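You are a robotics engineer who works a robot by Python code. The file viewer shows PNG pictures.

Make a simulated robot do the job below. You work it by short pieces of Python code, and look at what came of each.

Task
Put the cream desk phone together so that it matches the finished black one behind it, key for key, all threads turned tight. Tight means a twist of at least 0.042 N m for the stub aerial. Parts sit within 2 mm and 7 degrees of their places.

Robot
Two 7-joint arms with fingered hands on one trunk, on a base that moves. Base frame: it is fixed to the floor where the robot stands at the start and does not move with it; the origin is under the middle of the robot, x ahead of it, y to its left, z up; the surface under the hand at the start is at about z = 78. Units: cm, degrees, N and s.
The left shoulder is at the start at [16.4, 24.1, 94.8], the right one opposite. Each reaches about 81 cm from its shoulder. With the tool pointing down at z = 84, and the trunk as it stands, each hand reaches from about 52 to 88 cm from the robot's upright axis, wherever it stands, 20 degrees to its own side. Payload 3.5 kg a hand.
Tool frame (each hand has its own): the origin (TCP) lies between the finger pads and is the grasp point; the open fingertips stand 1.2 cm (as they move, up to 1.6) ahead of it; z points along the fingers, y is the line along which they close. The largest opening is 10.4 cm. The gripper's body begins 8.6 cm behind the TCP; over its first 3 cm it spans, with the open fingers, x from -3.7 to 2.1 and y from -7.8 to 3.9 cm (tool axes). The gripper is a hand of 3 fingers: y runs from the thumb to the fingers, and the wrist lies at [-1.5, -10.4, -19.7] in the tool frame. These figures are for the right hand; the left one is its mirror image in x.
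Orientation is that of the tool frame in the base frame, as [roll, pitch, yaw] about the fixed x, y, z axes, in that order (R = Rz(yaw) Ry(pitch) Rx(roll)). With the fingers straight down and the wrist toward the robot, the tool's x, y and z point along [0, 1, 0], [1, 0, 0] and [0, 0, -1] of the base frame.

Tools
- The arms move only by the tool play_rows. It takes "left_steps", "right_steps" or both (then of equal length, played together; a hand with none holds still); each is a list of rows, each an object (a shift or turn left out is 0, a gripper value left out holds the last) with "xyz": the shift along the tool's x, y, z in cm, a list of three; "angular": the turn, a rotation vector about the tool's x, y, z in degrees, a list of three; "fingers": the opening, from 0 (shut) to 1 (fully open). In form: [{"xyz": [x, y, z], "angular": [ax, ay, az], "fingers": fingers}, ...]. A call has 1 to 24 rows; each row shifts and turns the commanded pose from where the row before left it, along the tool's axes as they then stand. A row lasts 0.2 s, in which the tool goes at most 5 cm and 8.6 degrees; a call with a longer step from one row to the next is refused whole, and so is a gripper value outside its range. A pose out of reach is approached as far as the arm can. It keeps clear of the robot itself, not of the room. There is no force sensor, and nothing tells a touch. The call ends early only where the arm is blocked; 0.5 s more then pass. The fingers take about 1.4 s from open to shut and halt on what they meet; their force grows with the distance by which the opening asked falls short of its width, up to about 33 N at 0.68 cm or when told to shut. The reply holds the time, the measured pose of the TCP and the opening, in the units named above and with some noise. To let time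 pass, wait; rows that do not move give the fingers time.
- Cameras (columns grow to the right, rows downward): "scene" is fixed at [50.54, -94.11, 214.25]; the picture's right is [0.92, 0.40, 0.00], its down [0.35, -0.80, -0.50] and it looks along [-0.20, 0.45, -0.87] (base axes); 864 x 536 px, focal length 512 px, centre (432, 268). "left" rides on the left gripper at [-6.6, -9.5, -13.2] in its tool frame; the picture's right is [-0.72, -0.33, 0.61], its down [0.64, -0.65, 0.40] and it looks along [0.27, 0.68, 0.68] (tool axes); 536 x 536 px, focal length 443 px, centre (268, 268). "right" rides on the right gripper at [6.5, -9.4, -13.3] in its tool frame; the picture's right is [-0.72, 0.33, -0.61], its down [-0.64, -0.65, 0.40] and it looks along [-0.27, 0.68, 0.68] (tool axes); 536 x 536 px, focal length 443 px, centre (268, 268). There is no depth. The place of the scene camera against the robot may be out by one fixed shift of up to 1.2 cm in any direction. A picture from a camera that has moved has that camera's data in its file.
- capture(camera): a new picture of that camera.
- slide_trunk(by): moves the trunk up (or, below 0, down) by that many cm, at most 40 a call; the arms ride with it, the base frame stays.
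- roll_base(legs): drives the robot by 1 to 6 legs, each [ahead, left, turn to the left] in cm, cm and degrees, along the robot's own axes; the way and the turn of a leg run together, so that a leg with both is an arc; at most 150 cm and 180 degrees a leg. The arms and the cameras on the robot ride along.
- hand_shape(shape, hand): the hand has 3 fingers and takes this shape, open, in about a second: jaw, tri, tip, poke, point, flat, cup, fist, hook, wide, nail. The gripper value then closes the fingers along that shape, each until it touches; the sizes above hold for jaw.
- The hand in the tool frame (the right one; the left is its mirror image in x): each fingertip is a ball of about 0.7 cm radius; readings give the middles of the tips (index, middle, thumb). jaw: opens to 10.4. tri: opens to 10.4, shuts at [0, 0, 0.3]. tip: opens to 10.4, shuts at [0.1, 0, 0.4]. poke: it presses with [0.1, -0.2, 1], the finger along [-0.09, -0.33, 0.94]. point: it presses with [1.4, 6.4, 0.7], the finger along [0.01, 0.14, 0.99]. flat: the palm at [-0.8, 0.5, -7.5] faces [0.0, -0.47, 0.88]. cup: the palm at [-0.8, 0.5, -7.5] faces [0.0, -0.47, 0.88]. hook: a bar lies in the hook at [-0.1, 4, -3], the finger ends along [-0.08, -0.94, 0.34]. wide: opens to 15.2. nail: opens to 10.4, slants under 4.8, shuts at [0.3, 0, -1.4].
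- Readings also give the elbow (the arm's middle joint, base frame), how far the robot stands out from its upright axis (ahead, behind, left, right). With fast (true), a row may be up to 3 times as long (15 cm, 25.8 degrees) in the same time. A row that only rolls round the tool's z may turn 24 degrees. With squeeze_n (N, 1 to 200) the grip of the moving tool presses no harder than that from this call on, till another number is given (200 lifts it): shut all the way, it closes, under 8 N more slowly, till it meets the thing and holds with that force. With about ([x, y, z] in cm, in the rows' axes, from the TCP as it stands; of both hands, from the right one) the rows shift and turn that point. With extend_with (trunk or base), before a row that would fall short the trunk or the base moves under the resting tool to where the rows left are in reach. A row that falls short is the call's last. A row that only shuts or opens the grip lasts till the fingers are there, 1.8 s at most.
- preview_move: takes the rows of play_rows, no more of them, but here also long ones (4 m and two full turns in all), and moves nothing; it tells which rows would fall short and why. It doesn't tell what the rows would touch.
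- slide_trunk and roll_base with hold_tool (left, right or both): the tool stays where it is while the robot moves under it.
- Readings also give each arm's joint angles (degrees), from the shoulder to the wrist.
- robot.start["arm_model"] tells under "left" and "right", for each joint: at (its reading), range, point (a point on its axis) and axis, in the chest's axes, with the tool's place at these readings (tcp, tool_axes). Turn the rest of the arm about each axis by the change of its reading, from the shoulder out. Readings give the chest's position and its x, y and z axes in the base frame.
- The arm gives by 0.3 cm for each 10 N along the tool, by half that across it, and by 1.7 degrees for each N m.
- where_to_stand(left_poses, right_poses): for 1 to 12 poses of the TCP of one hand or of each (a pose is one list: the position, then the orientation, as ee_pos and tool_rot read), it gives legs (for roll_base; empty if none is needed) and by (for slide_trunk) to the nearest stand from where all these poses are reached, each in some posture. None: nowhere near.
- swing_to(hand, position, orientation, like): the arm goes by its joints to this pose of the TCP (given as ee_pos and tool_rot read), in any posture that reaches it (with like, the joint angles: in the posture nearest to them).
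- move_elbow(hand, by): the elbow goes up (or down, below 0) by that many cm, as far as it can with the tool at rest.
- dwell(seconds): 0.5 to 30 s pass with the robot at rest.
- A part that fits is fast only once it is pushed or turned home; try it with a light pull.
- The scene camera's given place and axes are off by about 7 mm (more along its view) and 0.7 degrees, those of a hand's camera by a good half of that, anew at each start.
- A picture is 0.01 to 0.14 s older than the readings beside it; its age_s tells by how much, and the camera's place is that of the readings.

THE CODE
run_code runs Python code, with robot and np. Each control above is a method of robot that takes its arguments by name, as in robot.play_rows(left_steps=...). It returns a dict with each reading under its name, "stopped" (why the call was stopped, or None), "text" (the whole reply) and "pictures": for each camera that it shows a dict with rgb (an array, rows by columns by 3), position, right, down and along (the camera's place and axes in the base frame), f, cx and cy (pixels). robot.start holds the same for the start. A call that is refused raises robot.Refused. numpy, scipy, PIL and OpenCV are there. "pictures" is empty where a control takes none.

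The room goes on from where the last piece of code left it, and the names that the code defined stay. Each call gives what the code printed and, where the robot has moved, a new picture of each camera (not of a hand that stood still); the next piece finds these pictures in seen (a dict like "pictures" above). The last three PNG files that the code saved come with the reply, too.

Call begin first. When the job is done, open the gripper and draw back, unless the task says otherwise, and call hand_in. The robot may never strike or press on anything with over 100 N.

Request:
begin()

```text
The code runs in /workdir/runs/start0.
t: 0.0
left_ee_pos: [52.5, 5.9, 119.74]
left_tool_rot: [-180.0, 0.0, 89.9]
left_finger_gap: 10.38
left_shape: jaw
left_fingertips: [[-0.66, 5.78, 0.38], [1.06, 5.96, 0.44], [-0.04, -5.93, 0.13]]
left_joint angles: [165.3, 7.0, -70.9, 54.8, 90.1, -115.2, 50.3]
left_elbow: [34.68, 24.92, 119.12]
right_ee_pos: [39.58, -31.42, 100.89]
right_tool_rot: [-179.9, 0.0, 90.0]
right_finger_gap: 10.36
right_shape: jaw
right_fingertips: [[0.6, 5.75, 0.34], [-1.07, 5.86, 0.45], [0.05, -5.84, 0.22]]
right_joint angles: [141.6, 74.8, -50.0, 129.3, 108.9, -115.2, 57.8]
right_elbow: [24.43, -52.65, 100.91]
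trunk travel left (down, up): [-5.0, 70.4]
robot x, y, heading: [0.12, 0.04, -0.2]
stands out: [60.1, 24.0, 32.6, 59.7]
chest position: [14.58, 0.05, 95.52]
chest axes: [[0.9141, 0.0, -0.4054], [0.0, 1.0, 0.0], [0.4054, 0.0, 0.9141]]
at 0 s; pictures: scene, right, left
```

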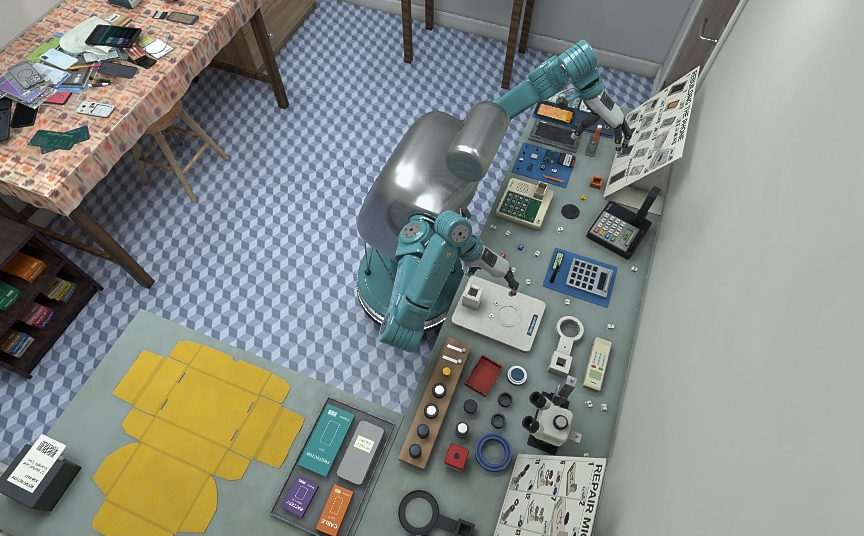

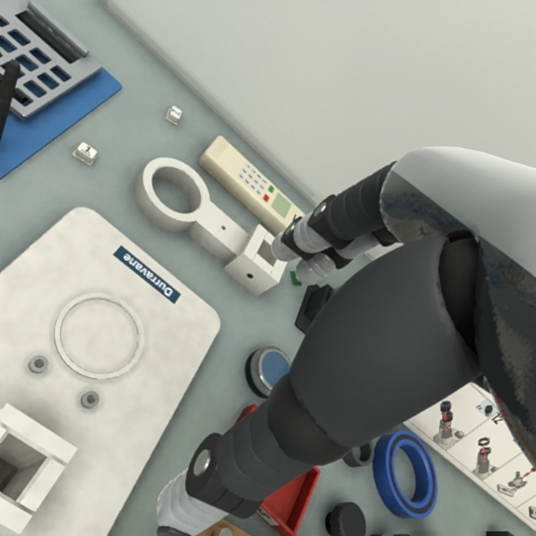

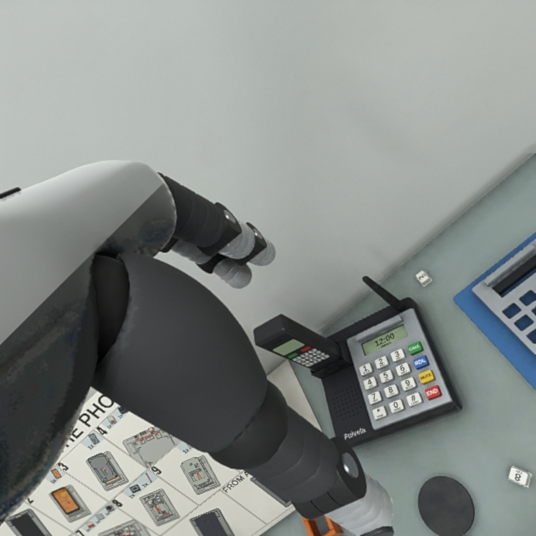

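```python
import cv2, json
from PIL import Image
s=robot.start
print(s.keys())
print({k:v for k,v in s.items() if k not in('pictures','text')})
for c,p in s['pictures'].items(): print(c,{k:v for k,v in p.items() if k!='rgb'})
im=s['pictures']['scene']['rgb']
def crop(im,x0,y0,x1,y1,k,name):
    Image.fromarray(cv2.resize(np.ascontiguousarray(im[y0:y1,x0:x1]),None,fx=k,fy=k,interpolation=cv2.INTER_CUBIC)).save(name)
crop(im,460,80,700,320,5,'a.png')
crop(im,440,250,680,490,5,'b.png')
```

```text
dict_keys(['stopped', 'text', 't', 'left_ee_pos', 'left_tool_rot', 'left_finger_gap', 'left_shape', 'left_fingertips', 'left_joint angles', 'left_elbow', 'right_ee_pos', 'right_tool_rot', 'right_finger_gap', 'right_shape', 'right_fingertips', 'right_joint angles', 'right_elbow', 'trunk travel left (down, up)', 'robot x, y, heading', 'stands out', 'chest position', 'chest axes', 'pictures', 'arm_model'])
{'stopped': None, 't': 0.0, 'left_ee_pos': [52.5, 5.9, 119.74], 'left_tool_rot': [-180.0, 0.0, 89.9], 'left_finger_gap': 10.38, 'left_shape': 'jaw', 'left_fingertips': [[-0.66, 5.78, 0.38], [1.06, 5.96, 0.44], [-0.04, -5.93, 0.13]], 'left_joint angles': [165.3, 7.0, -70.9, 54.8, 90.1, -115.2, 50.3], 'left_elbow': [34.68, 24.92, 119.12], 'right_ee_pos': [39.58, -31.42, 100.89], 'right_tool_rot': [-179.9, 0.0, 90.0], 'right_finger_gap': 10.36, 'right_shape': 'jaw', 'right_fingertips': [[0.6, 5.75, 0.34], [-1.07, 5.86, 0.45], [0.05, -5.84, 0.22]], 'right_joint angles': [141.6, 74.8, -50.0, 129.3, 108.9, -115.2, 57.8], 'right_elbow': [24.43, -52.65, 100.91], 'trunk travel left (down, up)': [-5.0, 70.4], 'robot x, y, heading': [0.12, 0.04, -0.2], 'stands out': [60.1, 24.0, 32.6, 59.7], 'chest position': [14.58, 0.05, 95.52], 'chest axes': [[0.9141, 0.0, -0.4054], [0.0, 1.0, 0.0], [0.4054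, 0.0, 0.9141]], 'arm_model': {'left': {'at': [165.32, 6.97, -70.89, 54.8, 90.15, -115.17, 50.31], 'range': [[-66.0, 170.0], [-23.0, 147.0], [-147.0, 147.0], [2.0, 144.0], [-164.0, 164.0], [-115.0, 115.0], [-172.0, 172.0]], 'point': [[2.0, 17.35, 0.0], [2.0, 24.05, 0.0], [4.28, 25.15, 8.69], [8.76, 25.02, 29.52], [9.03, 20.65, 37.79], [7.32, 7.47, 51.27], [12.13, 7.47, 48.6]], 'axis': [[0.0, -1.0, 0.0], [-0.9673, 0.0, 0.2535], [-0.2516, -0.1214, -0.9602], [0.9241, -0.325, -0.201], [0.09, 0.6964, -0.7119], [-0.3737, -0.639, -0.6723], [-0.8738, -0.0006, 0.4862]], 'slides': [False, False, False, False, False, False, False], 'tcp': [24.86, 5.97, 37.47], 'tool_axes': [[-0.0007, 1.0, -0.0001], [0.9142, 0.0007, 0.4052], [0.4052, 0.0002, -0.9142]]}, 'right': {'at': [141.58, 74.79, -49.99, 129.29, 108.89, -115.16, 57.84], 'range': [[-66.0, 170.0], [-23.0, 147.0], [-147.0, 147.0], [2.0, 144.0], [-164.0, 164.0], [-115.0, 115.0], [-172.0, 172.0]], 'point': [[2.0, -17.35, 0.0], [2.0, -24.05, 0.0], [3.48, -32.78, 1.86], [6.79, -52.58, 9.01], [5.85, -47.53, 16.83], [3.24, -33.02, 28.71], [8.05, -33.02, 26.03]], 'axis': [[0.0, -1.0, 0.0], [0.7834, 0.0, -0.6215], [0.163, -0.965, 0.2055], [-0.9856, -0.1686, -0.0101], [-0.1375, 0.7666, 0.6272], [0.4118, -0.5316, 0.7401], [0.8738, 0.0, -0.4863]], 'slides': [False, False, False, False, False, False, False], 'tcp': [20.78, -31.51, 14.91], 'tool_axes': [[-0.0003, 1.0, -0.0007], [0.9142, 0.0006, 0.4052], [0.4052, -0.0005, -0.9142]]}}}
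scene {'position': array([ 50.54, -94.11, 214.25]), 'right': array([0.9159, 0.4015, 0.    ]), 'down': array([ 0.3488, -0.7957, -0.4951]), 'along': array([-0.1988,  0.4535, -0.8688]), 'f': 512.5, 'cx': 432.0, 'cy': 268.0, 'age_s': 0.026}
right {'position': array([ 30.06, -25.02, 114.03]), 'right': array([ 0.3282, -0.718 ,  0.6137]), 'down': array([-0.6525, -0.6422, -0.4023]), 'along': array([ 0.683 , -0.2684, -0.6793]), 'f': 443.0, 'cx': 268.0, 'cy': 268.0, 'age_s': 0.025}
left {'position': array([ 43.03,  -0.58, 132.91]), 'right': array([-0.325 , -0.7196, -0.6137]), 'down': array([-0.6542,  0.6397, -0.4035]), 'along': array([ 0.6829,  0.2705, -0.6786]), 'f': 443.0, 'cx': 268.0, 'cy': 268.0, 'age_s': 0.044}
at 0 s; pictures: a.png, b.png
```

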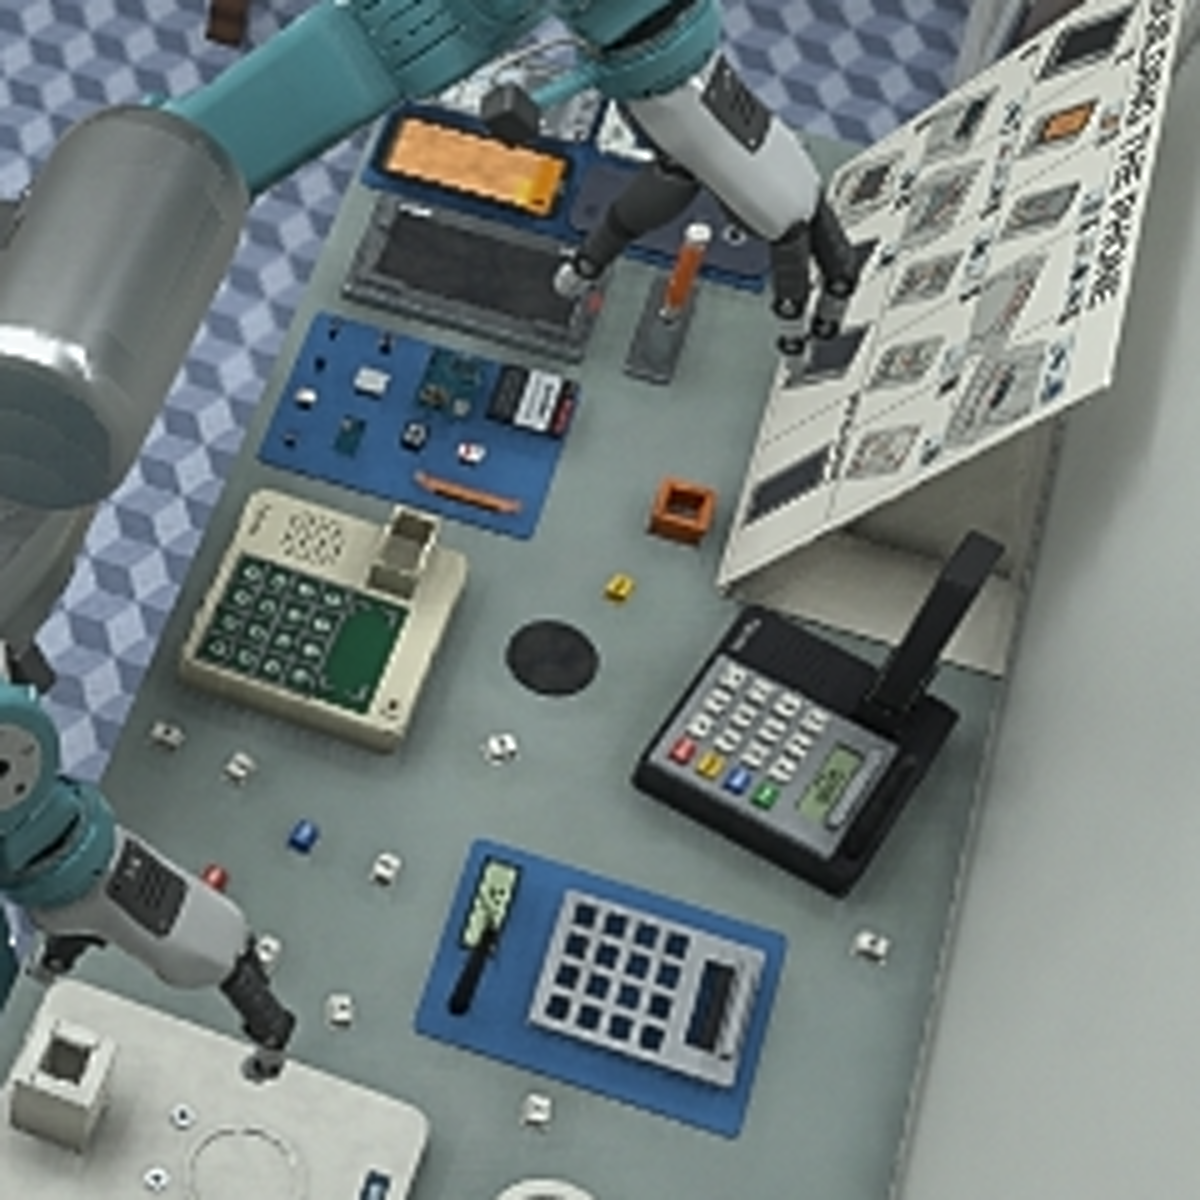

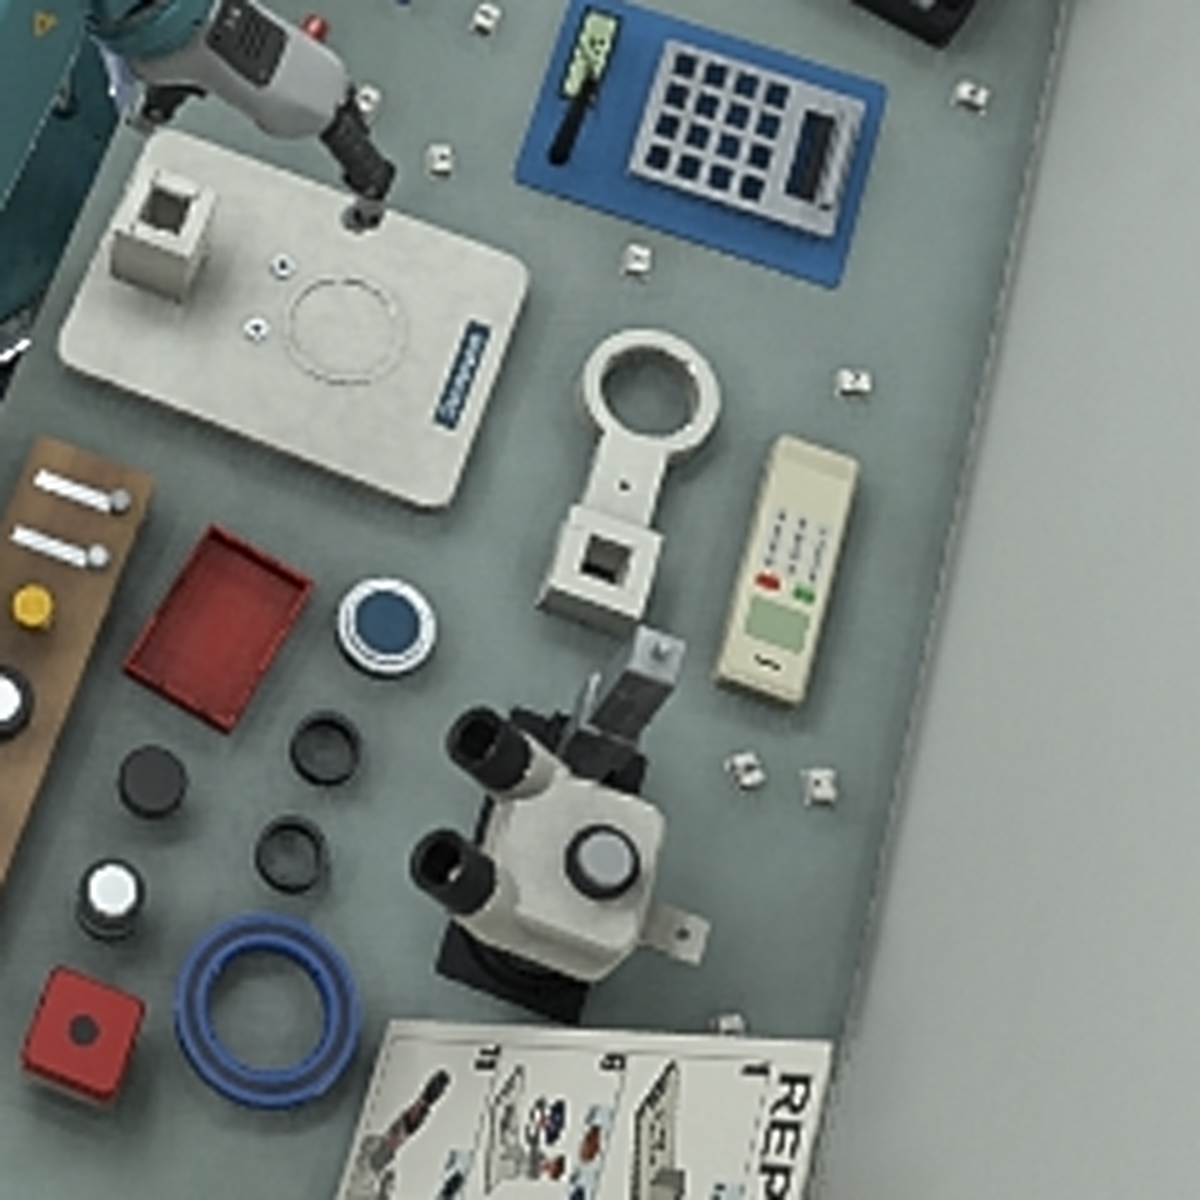

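```python
import time
from scipy.spatial.transform import Rotation as Rot
def Rm(rpy): return Rot.from_euler('xyz',rpy,degrees=True).as_matrix()
def rpy(R): return Rot.from_matrix(R).as_euler('xyz',degrees=True)
def ray(p,u,v):
    d=np.array(p['along'])+np.array(p['right'])*(u-p['cx'])/p['f']+np.array(p['down'])*(v-p['cy'])/p['f']
    return np.array(p['position']),d/np.linalg.norm(d)
def onz(p,u,v,z=78):
    o,d=ray(p,u,v); return o+d*(z-o[2])/d[2]
def proj(p,X):
    X=np.asarray(X,float)-p['position']
    z=X@p['along']
    return np.stack([p['cx']+p['f']*(X@p['right'])/z,p['cy']+p['f']*(X@p['down'])/z],-1)
def ortho(p,x0,x1,y0,y1,z=78,k=20,name=None,grid=5):
    # top view: image up=+x, image left=+y
    W=int((y1-y0)*k);H=int((x1-x0)*k)
    yy=y1-(np.arange(W)+.5)/k; xx=x1-(np.arange(H)+.5)/k
    Y,X=np.meshgrid(yy,xx)
    P=np.stack([X,Y,np.full_like(X,z)],-1)
    uv=proj(p,P).astype(np.float32)
    o=cv2.remap(np.ascontiguousarray(p['rgb']),uv[...,0]-0.5,uv[...,1]-0.5,cv2.INTER_CUBIC)
    if grid:
        for x in np.arange(np.ceil(x0/grid)*grid,x1,grid):
            r=int((x1-x)*k); cv2.line(o,(0,r),(12,r),(255,0,0),1); cv2.putText(o,'%g'%x,(14,r+4),0,0.45,(255,0,0),1)
            for y in np.arange(np.ceil(y0/grid)*grid,y1,grid):
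                c=int((y1-y)*k); cv2.drawMarker(o,(c,r),(255,0,0),cv2.MARKER_CROSS,5,1)
        for y in np.arange(np.ceil(y0/grid)*grid,y1,grid):
            c=int((y1-y)*k); cv2.line(o,(c,0),(c,12),(255,0,0),1); cv2.putText(o,'%g'%y,(c-10,26),0,0.45,(255,0,0),1)
    if name: Image.fromarray(o).save(name)
    return o
P0=s['pictures']
ortho(P0['scene'],25,95,-75,45,78,12,'a.png')
crop(P0['left']['rgb'],240,260,536,536,4,'b.png')
crop(P0['right']['rgb'],0,0,340,320,3.5,'c.png')
```

```text
at 0 s; pictures: a.png, b.png, c.png
```

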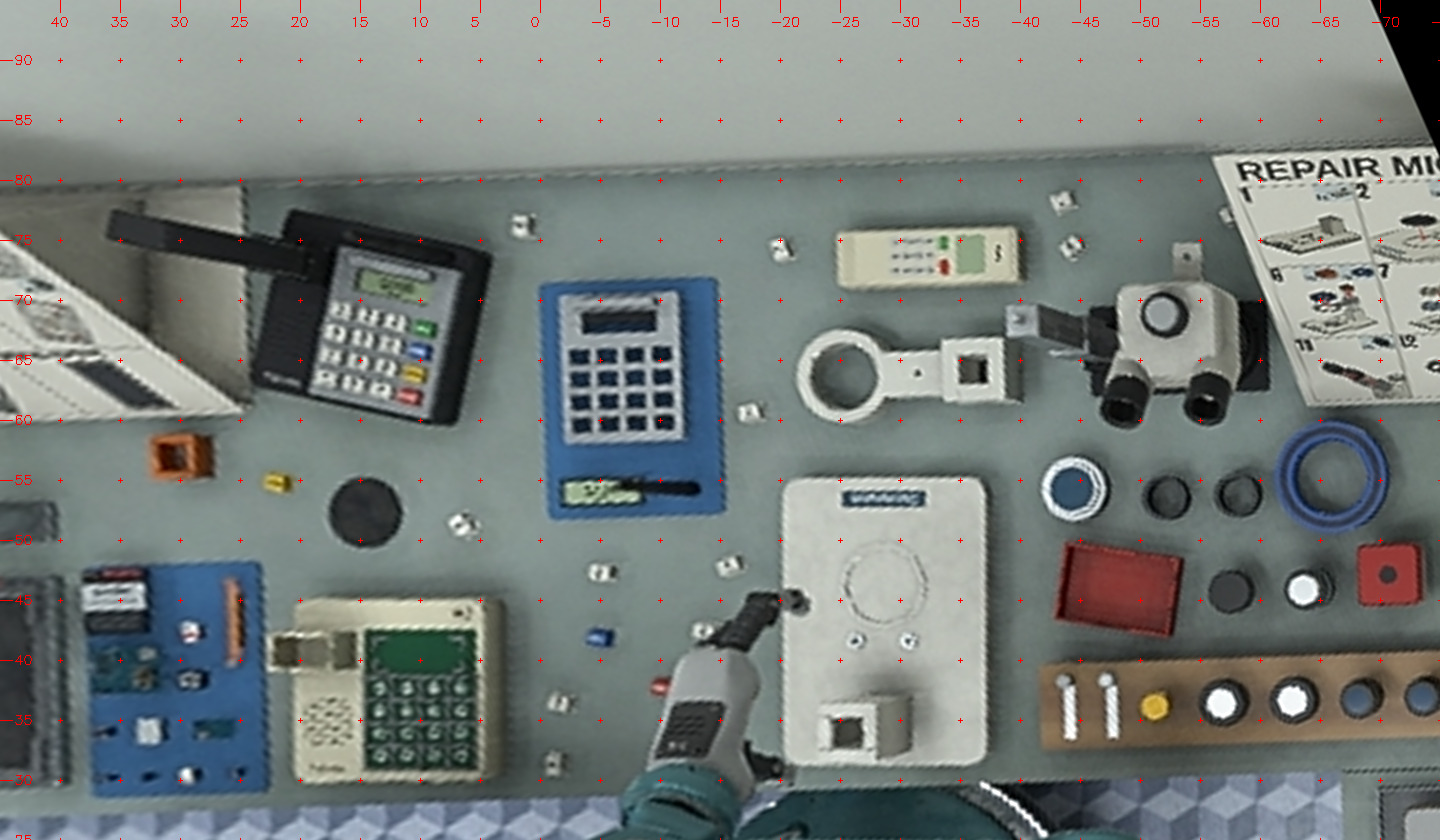

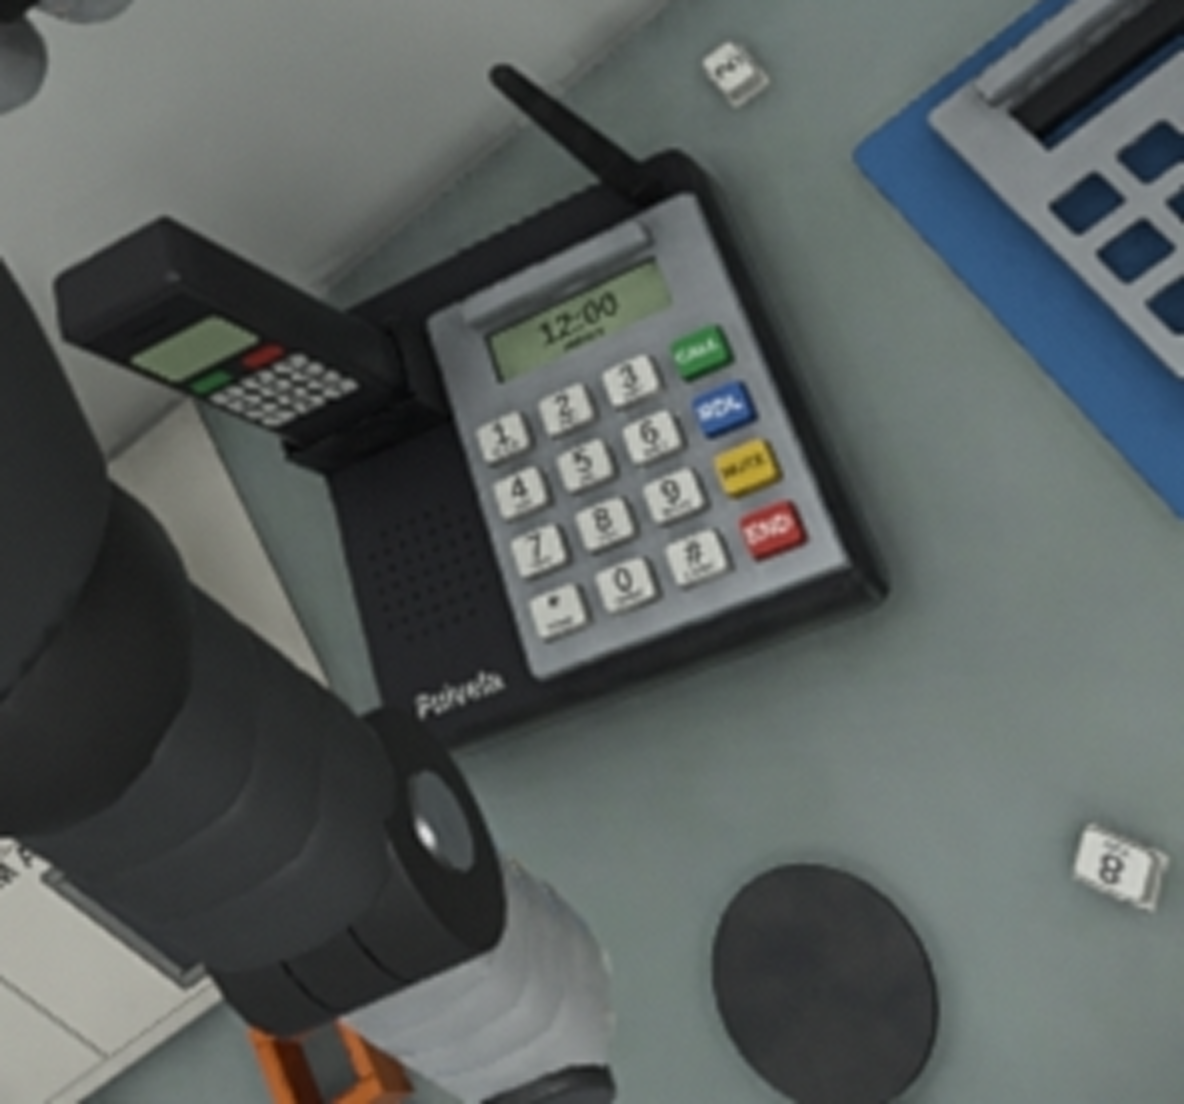

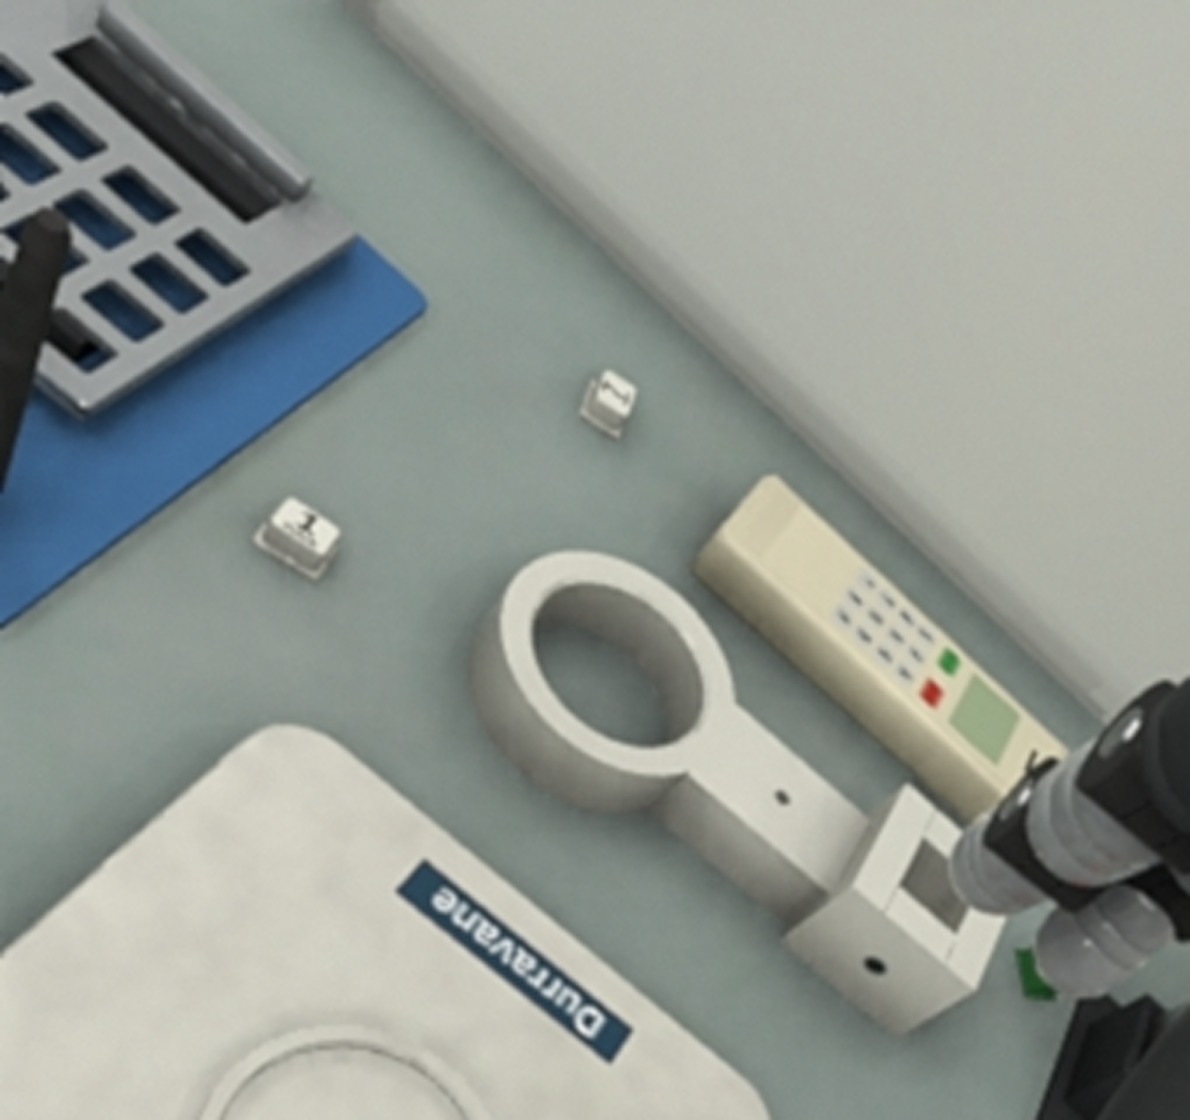

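```python
lib = r'''
import numpy as np, cv2, time, pickle
from PIL import Image
from scipy.spatial.transform import Rotation as Rot
from scipy.optimize import least_squares
AM=robot.start['arm_model']
def fk_chest(h,q):
    m=AM[h]; R=np.eye(3); t=np.zeros(3); pts=[]
    for i in range(7):
        a=np.array(m['axis'][i]);a=a/np.linalg.norm(a);p=np.array(m['point'][i])
        pts.append(R@p+t)
        th=np.radians(q[i]-m['at'][i]); K=np.array([[0,-a[2],a[1]],[a[2],0,-a[0]],[-a[1],a[0],0]])
        Ri=np.eye(3)+np.sin(th)*K+(1-np.cos(th))*K@K
        t=t+R@(p-Ri@p); R=R@Ri
    return R@np.array(m['tcp'])+t, R@np.array(m['tool_axes']).T, np.array(pts)
def chest(st): return np.array(st['chest position']),np.array(st['chest axes']).T
def fk(h,q,ch):
    p,R,pts=fk_chest(h,q); c,C=ch
    return c+C@p, C@R, c+pts@C.T
def ik(h,p,R,ch,q0=None,n=1,marg=2,seed=0):
    rg=np.array(AM[h]['range']);lo=rg[:,0]+marg;hi=rg[:,1]-marg
    rs=np.random.RandomState(seed);out=[]
    for k in range(n):
        x0=np.clip(q0,lo+.1,hi-.1) if (q0 is not None and k==0) else rs.uniform(lo,hi)
        def f(q):
            pp,RR,_=fk(h,q,ch)
            return np.r_[pp-p,Rot.from_matrix(RR@R.T).as_rotvec()*30,(q-x0)*0.0005]
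        r=least_squares(f,x0,bounds=(lo,hi),max_nfev=60)
        out.append((np.linalg.norm(r.fun[:6]),r.x))
    out.sort(key=lambda a:a[0]); return out
def Rz(a): return Rot.from_euler('z',a,degrees=True).as_matrix()
def Rx(a): return Rot.from_euler('x',a,degrees=True).as_matrix()
def Ry(a): return Rot.from_euler('y',a,degrees=True).as_matrix()
RD=np.array([[0,1,0],[1,0,0],[0,0,-1.]]).T
def Rdown(yaw=0,tilt=0,side=0):
    # yaw: heading of tool y (thumb->fingers) from +x, ccw. tilt>0: fingers point away from wrist side (forward)
    return Rz(yaw)@Ry(-tilt)@Rx(side)@RD
'''
exec(lib); open('lib1.py','w').write(lib)
ST=robot.start
for h in('left','right'):
    p,R,pts=fk(h,ST[h+'_joint angles'],chest(ST)); print(p,rpy(R)); print(pts.round(1))
c,C=chest(ST)
t0=time.time()
for h,tgt in(('right',[37,8,81]),('left',[37,8,81])):
  for bx,by in((-15,10),(-25,10),(-20,30),(-20,-10)):
    ch=(c+np.array([bx,by,0]),C)
    res=[]
    for yaw in range(-180,180,30):
        o=ik(h,np.array(tgt),Rdown(yaw),ch,n=4)
        res.append(yaw if o[0][0]<0.1 else '.')
    print(h,bx,by,res)
print(time.time()-t0)
```

```text
[ 52.51888116   6.06350596 119.68709157] [-1.79981634e+02 -2.87670521e-02  9.01062954e+01]
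[[ 16.4  17.4  94.7]
 [ 16.4  24.1  94.7]
 [ 22.   25.2 101.7]
 [ 34.6  25.1 118.9]
 [ 38.2  20.7 126.4]
 [ 42.1   7.5 139.4]
 [ 45.4   7.6 135. ]]
[ 39.60525445 -31.47723908 100.71945108] [-1.79970247e+02  8.57204851e-02  9.00448831e+01]
[[ 16.4 -17.3  94.7]
 [ 16.4 -24.   94.7]
 [ 18.5 -32.7  95.8]
 [ 24.4 -52.5 101. ]
 [ 26.7 -47.5 108.5]
 [ 29.2 -33.  120.4]
 [ 32.5 -33.  116. ]]
right -15 10 [-180, '.', '.', '.', '.', -30, 0, '.', '.', 90, 120, 150]
right -25 10 ['.', '.', '.', '.', -60, -30, 0, 30, 60, 90, 120, '.']
right -20 30 [-180, '.', '.', '.', -60, -30, 0, 30, 60, 90, 120, 150]
right -20 -10 ['.', '.', '.', '.', '.', '.', 0, '.', '.', 90, '.', '.']
left -15 10 [-180, -150, -120, -90, '.', '.', 0, 30, '.', '.', '.', '.']
left -25 10 ['.', '.', -120, -90, -60, -30, 0, 30, 60, '.', '.', '.']
left -20 30 ['.', '.', '.', -90, '.', '.', '.', '.', '.', '.', '.', '.']
left -20 -10 [-180, -150, -120, -90, -60, -30, 0, 30, '.', '.', '.', '.']
59.8097710609436
at 0 s; pictures: none, as the robot has not moved
```

```python
lib2 = r'''
def fkJ(h,q,ch):
    m=AM[h]; R=np.eye(3); t=np.zeros(3); pts=np.zeros((7,3)); ax=np.zeros((7,3))
    A=_A[h];Pp=_P[h];th=np.radians(np.asarray(q)-_AT[h]);s_=np.sin(th);c_=1-np.cos(th)
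    for i in range(7):
        pts[i]=R@Pp[i]+t; ax[i]=R@A[i]
        Ri=_I+s_[i]*_K[h][i]+c_[i]*_K2[h][i]
        t=t+R@(Pp[i]-Ri@Pp[i]); R=R@Ri
    c,C=ch
    p=c+C@(R@_T[h]+t); RR=C@R@_TA[h]; pts=c+pts@C.T; ax=ax@C.T
    J=np.vstack([np.cross(ax,p-pts).T,ax.T*30])
    return p,RR,J,pts
_I=np.eye(3);_A={};_P={};_AT={};_K={};_K2={};_T={};_TA={};_RG={}
for h in AM:
    a=np.array(AM[h]['axis']);a/=np.linalg.norm(a,axis=1)[:,None];_A[h]=a;_P[h]=np.array(AM[h]['point']);_AT[h]=np.array(AM[h]['at'])
    _K[h]=[np.array([[0,-v[2],v[1]],[v[2],0,-v[0]],[-v[1],v[0],0]]) for v in a];_K2[h]=[k@k for k in _K[h]]
    _T[h]=np.array(AM[h]['tcp']);_TA[h]=np.array(AM[h]['tool_axes']).T;_RG[h]=np.array(AM[h]['range'])
def rotvec(R): return cv2.Rodrigues(np.ascontiguousarray(R))[0].ravel()
def rvR(v): return cv2.Rodrigues(np.asarray(v,float))[0]
def ik1(h,p,R,ch,q0,marg=3,it=60,center=0.0):
    lo=_RG[h][:,0]+marg;hi=_RG[h][:,1]-marg;q=np.clip(np.array(q0,float),lo,hi)
    for k in range(it):
        pp,RR,J,_=fkJ(h,q,ch); e=np.r_[p-pp,rotvec(R@RR.T)*30]; en=np.linalg.norm(e)
        if en<0.01: break
        w=np.ones(7)
        for _ in range(3):
            Jw=J*w; dq=np.degrees(Jw.T@np.linalg.solve(Jw@Jw.T+np.eye(6)*(1+en*2),e))
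            b=((q>=hi-1e-6)&(dq>0))|((q<=lo+1e-6)&(dq<0))
            if not b.any():break
            w[b]=0
        dq*=min(1,25/max(1e-9,abs(dq).max())); q=np.clip(q+dq,lo,hi)
    return en,q
def iks(h,p,R,ch,q0=None,n=8,marg=3,seed=0):
    rs=np.random.RandomState(seed);out=[]
    for k in range(n):
        x0=q0 if (q0 is not None and k==0) else rs.uniform(_RG[h][:,0],_RG[h][:,1])
        e,q=ik1(h,np.asarray(p,float),R,ch,x0,marg)
        if e<0.05: out.append(q)
    return out
LOG=[]
def upd(r):
    global ST
    ST=r
    if r.get('stopped'): print('STOPPED:',r['stopped'])
    return r
def pose(h,st=None):
    st=st or ST
    return np.array(st[h+'_ee_pos']),Rm(st[h+'_tool_rot'])
def show(h=None):
    for k in ([h] if h else ['left','right']):
        print(k,ST[k+'_ee_pos'],ST[k+'_tool_rot'],'gap',ST[k+'_finger_gap'],'q',ST[k+'_joint angles'],'elb',ST[k+'_elbow'])
'''
exec(lib2); open('lib2.py','w').write(lib2)
r=upd(robot.roll_base(legs=[[-20,0,0]])); print(r['text'])
A=[]
t0=time.time()
for i in range(8):
    r=robot.capture(camera='left'); 
    if i==0: print(r.keys(), r['text'])
    A.append(r['left_ee_pos']+r['left_tool_rot']+r['robot x, y, heading']+list(r['pictures']['left']['position'])+[r['t']])
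A=np.array(A);print(A,time.time()-t0)
```

```text
t: 1.9
left_ee_pos: [32.21, 6.01, 119.9]
left_tool_rot: [-180.0, 0.0, 90.0]
left_finger_gap: 10.38
left_shape: jaw
left_fingertips: [[-0.66, 5.78, 0.38], [1.06, 5.96, 0.44], [-0.04, -5.93, 0.13]]
left_joint angles: [165.3, 7.0, -70.9, 54.8, 90.1, -115.2, 50.3]
left_elbow: [14.33, 24.95, 119.04]
right_ee_pos: [19.39, -31.56, 100.79]
right_tool_rot: [-179.9, 0.0, 90.1]
right_finger_gap: 10.36
right_shape: jaw
right_fingertips: [[0.6, 5.75, 0.34], [-1.07, 5.86, 0.45], [0.05, -5.84, 0.22]]
right_joint angles: [141.6, 74.8, -50.0, 129.3, 108.9, -115.2, 57.8]
right_elbow: [4.32, -52.58, 101.34]
trunk travel left (down, up): [-5.0, 70.4]
robot x, y, heading: [-20.17, 0.05, 0.1]
stands out: [60.1, 24.0, 32.6, 59.7]
chest position: [-5.68, 0.07, 95.62]
chest axes: [[0.9142, 0.0017, -0.4052], [-0.0019, 1.0, 0.0], [0.4052, 0.0007, 0.9142]]
dict_keys(['stopped', 'text', 'taken', 'pictures']) taken
Traceback (most recent call last):
  File "code4", line 61, in <module>
    A.append(r['left_ee_pos']+r['left_tool_rot']+r['robot x, y, heading']+list(r['pictures']['left']['position'])+[r['t']])
             ~^^^^^^^^^^^^^^^
KeyError: 'left_ee_pos'
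at 2 s; pictures: scene, right, left
```

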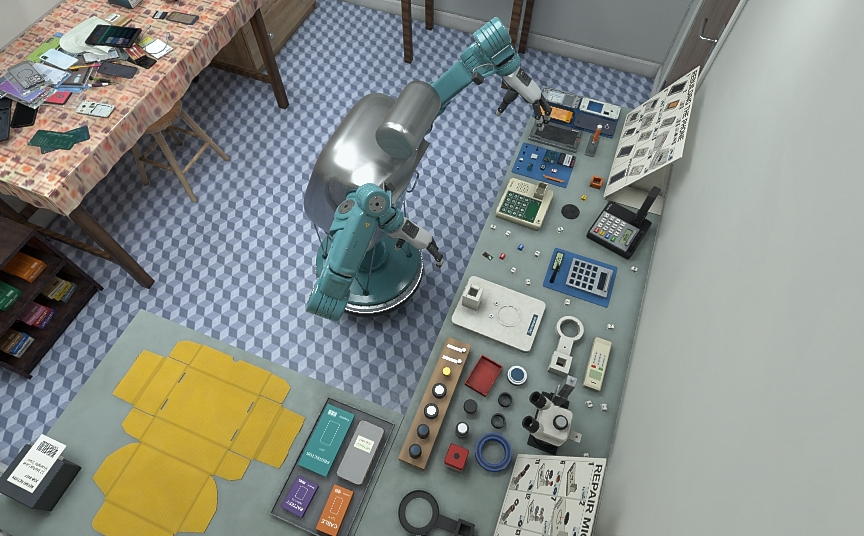

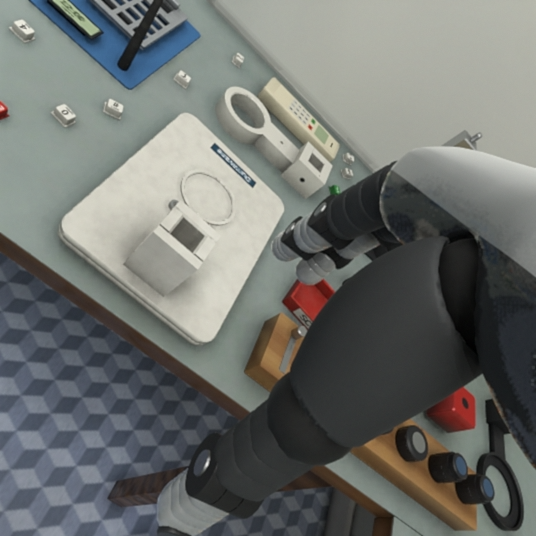

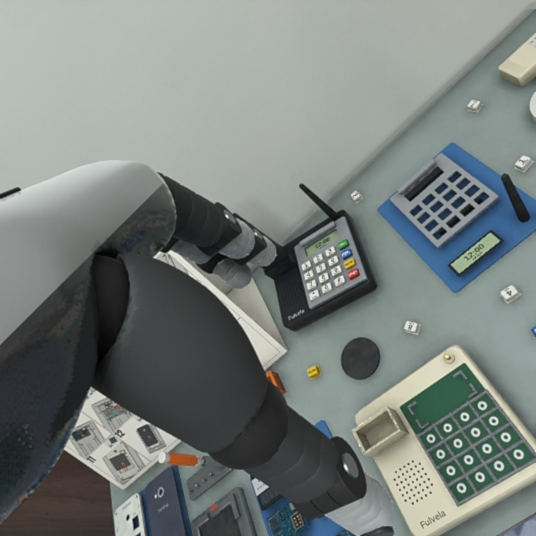

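```python
np.set_printoptions(precision=3,suppress=True,linewidth=170)
t0=time.time();A=[]
for i in range(6):
    r=robot.capture(camera='left'); p=r['pictures']['left']
    A.append(np.r_[p['position'],p['right'],p['along']])
print(np.array(A),time.time()-t0, r['taken'])
A=[]
for i in range(8):
    r=upd(robot.dwell(seconds=0.5)); A.append(r['left_ee_pos']+r['left_tool_rot']+r['robot x, y, heading']+r['chest position']+[r['t']])
print(np.array(A),time.time()-t0)
S1=dict(seen)
crop(seen['left']['rgb'],336,320,536,536,5,'a.png')
ortho(seen['scene'],25,60,-25,25,78,22,'b.png')
```

```text
[[ 22.68   -0.54  133.04   -0.325  -0.72   -0.613   0.683   0.27   -0.679]
 [ 22.68   -0.54  133.04   -0.325  -0.72   -0.613   0.683   0.27   -0.679]
 [ 22.68   -0.54  133.04   -0.325  -0.72   -0.613   0.683   0.27   -0.679]
 [ 22.68   -0.54  133.04   -0.325  -0.72   -0.613   0.683   0.27   -0.679]
 [ 22.68   -0.54  133.04   -0.325  -0.72   -0.613   0.683   0.27   -0.679]
 [ 22.68   -0.54  133.04   -0.325  -0.72   -0.613   0.683   0.27   -0.679]] 5.416920185089111 
[[  32.19    6.    119.86 -180.      0.     90.    -20.22    0.05    0.1    -5.72    0.07   95.62    2.4 ]
 [  32.19    6.01  119.86 -180.      0.     90.    -20.42    0.12    0.1    -5.72    0.07   95.62    2.9 ]
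 [  32.19    6.01  119.86 -180.      0.     90.    -20.42    0.12    0.1    -5.72    0.07   95.62    3.4 ]
 [  32.19    6.01  119.86 -180.      0.     90.    -20.42    0.12    0.1    -5.72    0.07   95.62    3.9 ]
 [  32.19    6.01  119.86 -180.      0.     90.    -20.42    0.12    0.1    -5.72    0.07   95.62    4.4 ]
 [  32.19    6.    119.86 -180.      0.     90.    -20.42    0.12    0.1    -5.72    0.07   95.62    4.9 ]
 [  32.19    6.    119.86 -180.      0.     90.    -20.42    0.12    0.1    -5.72    0.07   95.62    5.4 ]
 [  32.19    6.01  119.86 -180.      0.     90.    -20.42    0.12    0.1    -5.72    0.07   95.62    5.9 ]] 9.21517539024353
at 6 s; pictures: scene, a.png, b.png
```

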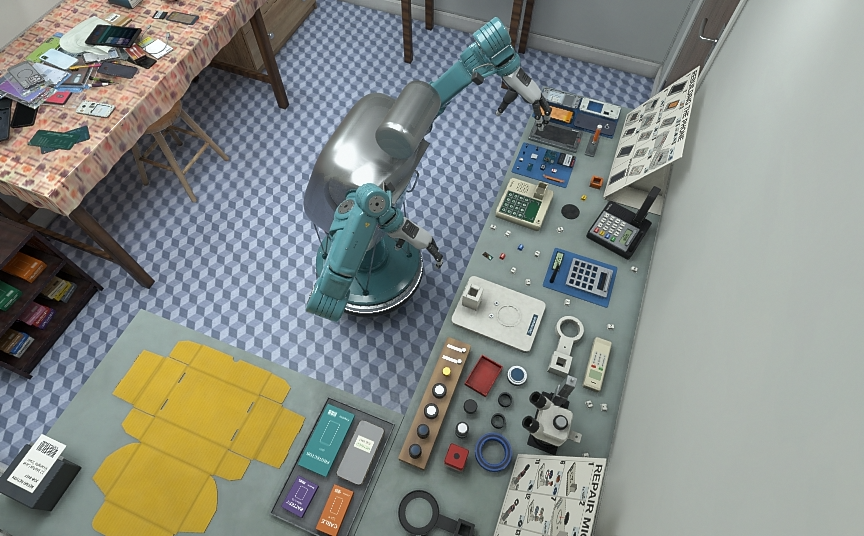

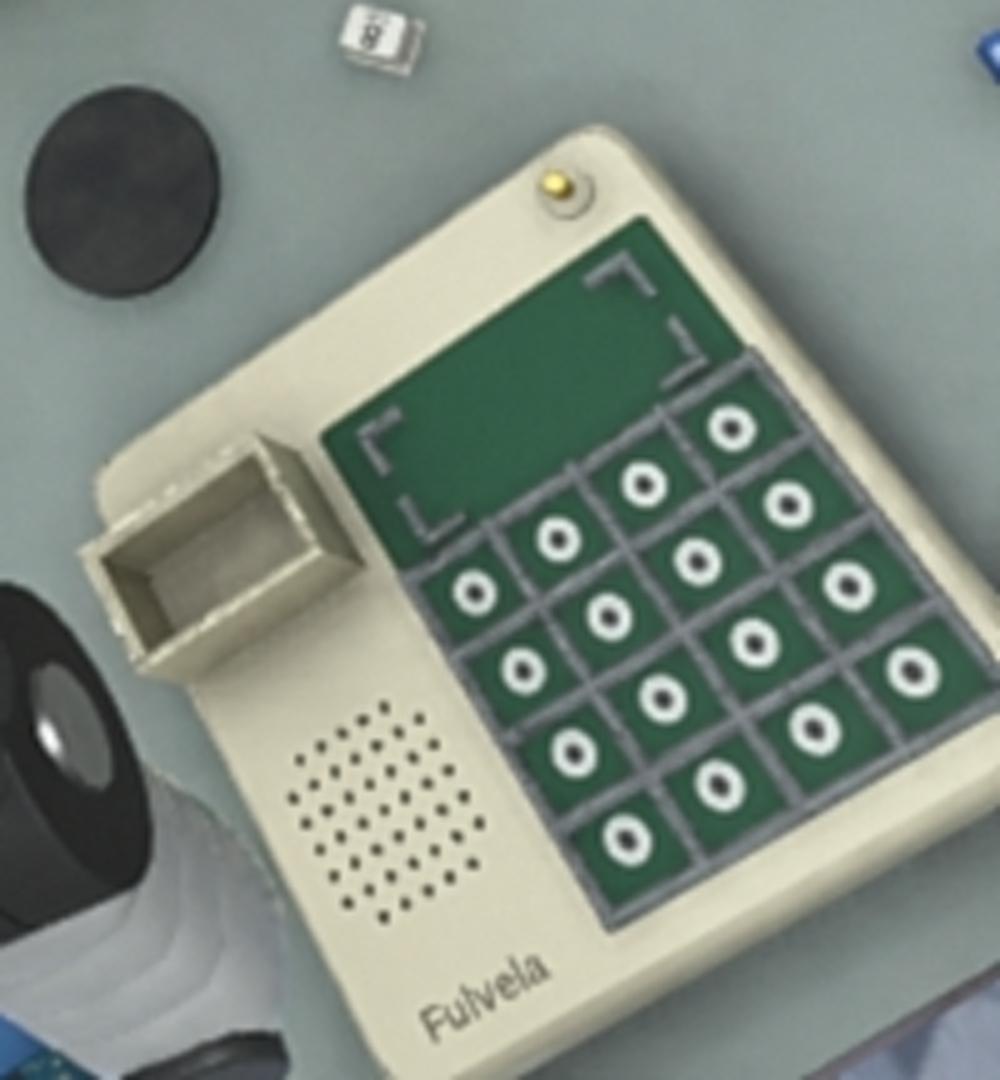

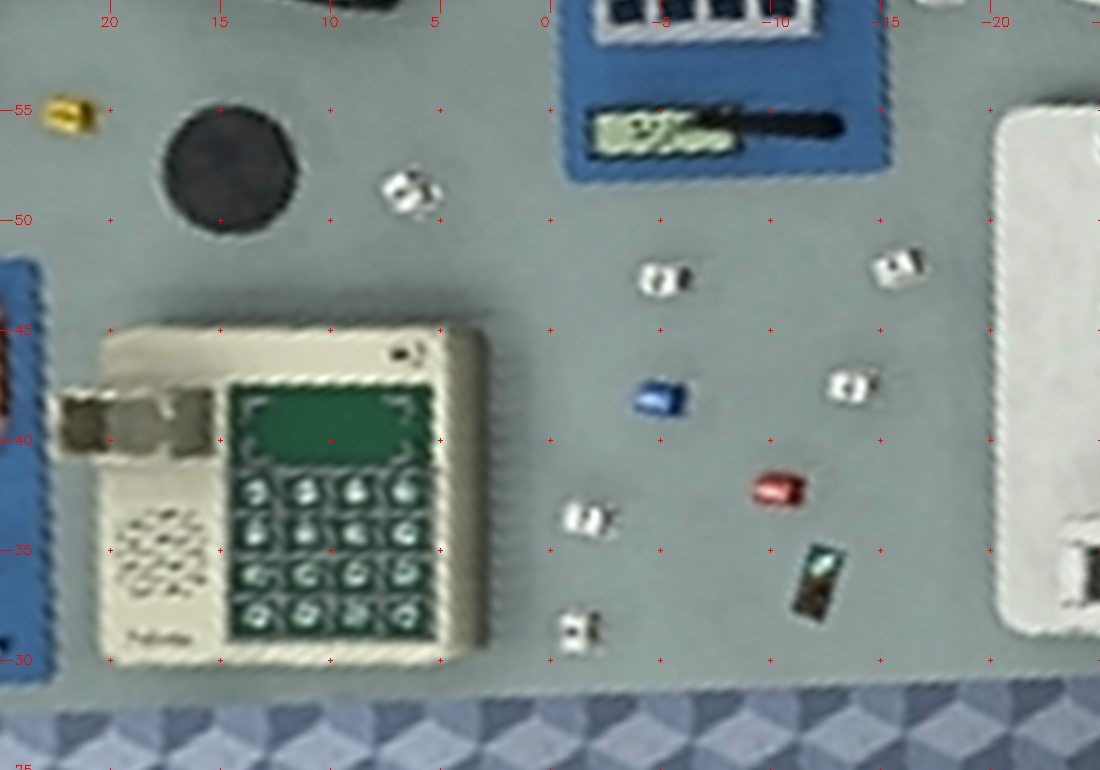

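```python
lib3 = r'''
CAMN={}
for h in('left','right'):
    p=robot.start['pictures'][h]; tp,tR=pose(h,robot.start)
    CAMN[h]=(tR.T@(p['position']-tp), tR.T@np.array([p['right'],p['down'],p['along']]).T)
def orthn(R):
    u,_,v=np.linalg.svd(R);return u@v
def campose_tool(h,cpos,cR):
    t,Rc=CAMN[h]; R=orthn(cR@Rc.T); return np.array(cpos)-R@t,R
def look(h,target,dist,az,el,roll=0,px=(268,268)):
    # camera looks along heading az, pitched down by el; roll about view axis; target shows at px
    al=np.array([np.cos(np.radians(el))*np.cos(np.radians(az)),np.cos(np.radians(el))*np.sin(np.radians(az)),-np.sin(np.radians(el))])
    rt=np.array([np.sin(np.radians(az)),-np.cos(np.radians(az)),0]); dn=np.cross(al,rt)
    cR=np.array([rt,dn,al]).T@Rz(roll)
    d=np.array([(px[0]-268)/443,(px[1]-268)/443,1]);d/=np.linalg.norm(d)
    cR=cR@rvR(np.cross(d,[0,0,1])/max(1e-9,np.linalg.norm(np.cross(d,[0,0,1])))*np.arccos(d[2]))
    return campose_tool(h,np.array(target)-al*dist,cR)
def lookR(h,target,dist,R,px=(268,268)):
    t,Rc=CAMN[h]; d=np.array([(px[0]-268)/443,(px[1]-268)/443,1]);d/=np.linalg.norm(d)
    return np.array(target)-R@Rc@d*dist-R@t,R
def mkrows(p0,R0,p1,R1,v=3.0,w=7.5,n=None):
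    rv=rotvec(R0.T@R1); d=np.array(p1)-p0
    n=n or max(1,int(np.ceil(max(np.linalg.norm(d)/v,np.degrees(np.linalg.norm(rv))/w)-1e-6)))
    rows=[];R=R0.copy()
    for i in range(n):
        rows.append({'xyz':[float(x) for x in R.T@d/n],'angular':[float(x) for x in np.degrees(rv/n)]}); R=R@rvR(rv/n)
    return rows
CMD={}
def sync(h=None):
    for k in([h] if h else['left','right']): CMD[k]=pose(k)
def err(h):
    p,R=pose(h);return p-CMD[h][0],np.degrees(rotvec(R@CMD[h][1].T))
def play(h,rows,**kw):
    r=None
    for i in range(0,len(rows),24):
        r=upd(robot.play_rows(**{h+'_steps':rows[i:i+24]},**kw))
        p,R=CMD[h]
        for w in rows[i:i+24]:
            p=p+R@np.array(w.get('xyz',[0,0,0]));R=R@rvR(np.radians(w.get('angular',[0,0,0])))
        CMD[h]=(p,R)
        e,a=err(h); LOG.append((h,r['t'],p,R,pose(h),r[h+'_joint angles'],chest(r),r[h+'_finger_gap'],r[h+'_fingertips']))
        if r['stopped'] or np.linalg.norm(e)>1.0 or np.linalg.norm(a)>4:
            print('OFF',h,e,a); print(r['text'][:600]); sync(h); raise RuntimeError('move fell short')
    return r
def go(h,p=None,R=None,v=3.0,w=7.5,f=None,n=None,**kw):
    p0,R0=CMD[h]; p=p0 if p is None else np.array(p,float); R=R0 if R is None else R
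    rows=mkrows(p0,R0,p,R,v,w,n)
    if f is not None: rows[0]['fingers']=float(f)
    return play(h,rows,**kw)
def path(h,wps,v=3.0,w=7.5,**kw):
    p0,R0=CMD[h];rows=[]
    for x in wps:
        p=np.array(x[0],float);R=x[1] if x[1] is not None else R0
        rows+=mkrows(p0,R0,p,R,x[2] if len(x)>2 else v,w);p0,R0=p,R
    return play(h,rows,**kw)
def grip(h,f,**kw): return play(h,[{'fingers':float(f)}],**kw)
def simpath(h,wps,ch=None,q=None,start=None):
    ch=ch or chest(ST); q=np.array(ST[h+'_joint angles']) if q is None else q; p0,R0=start or CMD[h]; worst=0
    for p,R in wps:
        rv=rotvec(R0.T@R);n=max(1,int(max(np.linalg.norm(p-p0)/4,np.degrees(np.linalg.norm(rv))/10))+1)
        for i in range(1,n+1):
            e,q=ik1(h,p0+(np.array(p)-p0)*i/n,R0@rvR(rv*i/n),ch,q,marg=0.5,it=25); worst=max(worst,e)
        p0,R0=np.array(p),R
    return worst,q
def prev(h,wps):
    p0,R0=CMD[h];rows=[]
    for p,R in wps:
        rows+=mkrows(p0,R0,p,R,15,25);p0,R0=np.array(p),R
    return robot.preview_move(**{h+'_steps':rows})['text']
PICS=[]
def cap(h,tag=''):
    p=dict(robot.capture(camera=h)['pictures'][h]); p['cam']=h;p['tag']=tag;p['st']={k:v for k,v in ST.items() if k not in('pictures','text')};p['cmd']=CMD.get(h);p['id']=len(PICS)
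    PICS.append(p);return p
def save(ims,name,cols=None):
    if not isinstance(ims,list): ims=[ims]
    cols=cols or len(ims); H=max(i.shape[0] for i in ims);W=max(i.shape[1] for i in ims)
    o=np.zeros((H*((len(ims)+cols-1)//cols),W*cols,3),np.uint8)
    for k,i in enumerate(ims): o[H*(k//cols):H*(k//cols)+i.shape[0],W*(k%cols):W*(k%cols)+i.shape[1]]=i
    Image.fromarray(o).save(name)
def zoom(p,u,v,r=60,k=4):
    im=p['rgb'] if isinstance(p,dict) else p
    M=np.array([[k,0,(r-u+0.5)*k-0.5],[0,k,(r-v+0.5)*k-0.5]],float)
    return cv2.warpAffine(np.ascontiguousarray(im),M,(int(2*r*k),int(2*r*k)),flags=cv2.INTER_CUBIC)
'''
exec(lib3); open('lib3.py','w').write(lib3)
sync(); print(CAMN)
for tilt in(0,-15,-30,-40):
    p,R=lookR('left',[36,11,80],27,Rdown(0,tilt),(400,280))
    print(tilt,p,simpath('left',[(p,R)]),prev('left',[(p,R)]))
```

```text
{'left': (array([ -6.497,  -9.459, -13.17 ]), array([[-0.72 ,  0.639,  0.272],
       [-0.324, -0.655,  0.682],
       [ 0.614,  0.404,  0.679]])), 'right': (array([  6.4  ,  -9.543, -13.123]), array([[-0.718, -0.642, -0.268],
       [ 0.327, -0.652,  0.684],
       [-0.614,  0.403,  0.678]]))}
0 [30.761 15.572 89.396] (np.float64(0.003166732447604749), array([132.46 ,  46.596, -76.747, 131.732,  80.325, -97.988,  82.9  ])) every row is in reach
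left fingertips at the last pose, as now bent (base frame): [[36.6, 15.1, 89.0], [36.7, 16.8, 88.9], [24.9, 15.6, 89.1]]
-15 [33.371 15.572 90.432] (np.float64(0.00209001229271244), array([ 132.023,   41.092,  -77.454,  111.671,   90.971, -100.323,   70.246])) every row is in reach
left fingertips at the last pose, as now bent (base frame): [[38.9, 15.1, 88.6], [39.0, 16.8, 88.4], [27.7, 15.6, 91.7]]
-30 [36.161 15.572 90.757] (np.float64(0.0023187386866319404), array([ 130.93 ,   32.987,  -79.701,   89.225,   98.505, -105.723,   58.07 ])) every row is in reach
left fingertips at the last pose, as now bent (base frame): [[41.1, 15.1, 87.5], [41.1, 16.8, 87.4], [31.0, 15.6, 93.5]]
-40 [38.026 15.572 90.566] (np.float64(0.004346163452748199), array([ 129.834,   25.957,  -81.681,   71.93 ,  101.788, -110.738,   49.283])) every row is in reach
left fingertips at the last pose, as now bent (base frame): [[42.3, 15.1, 86.5], [42.3, 16.8, 86.4], [33.4, 15.6, 94.1]]
at 6 s; pictures: scene
```

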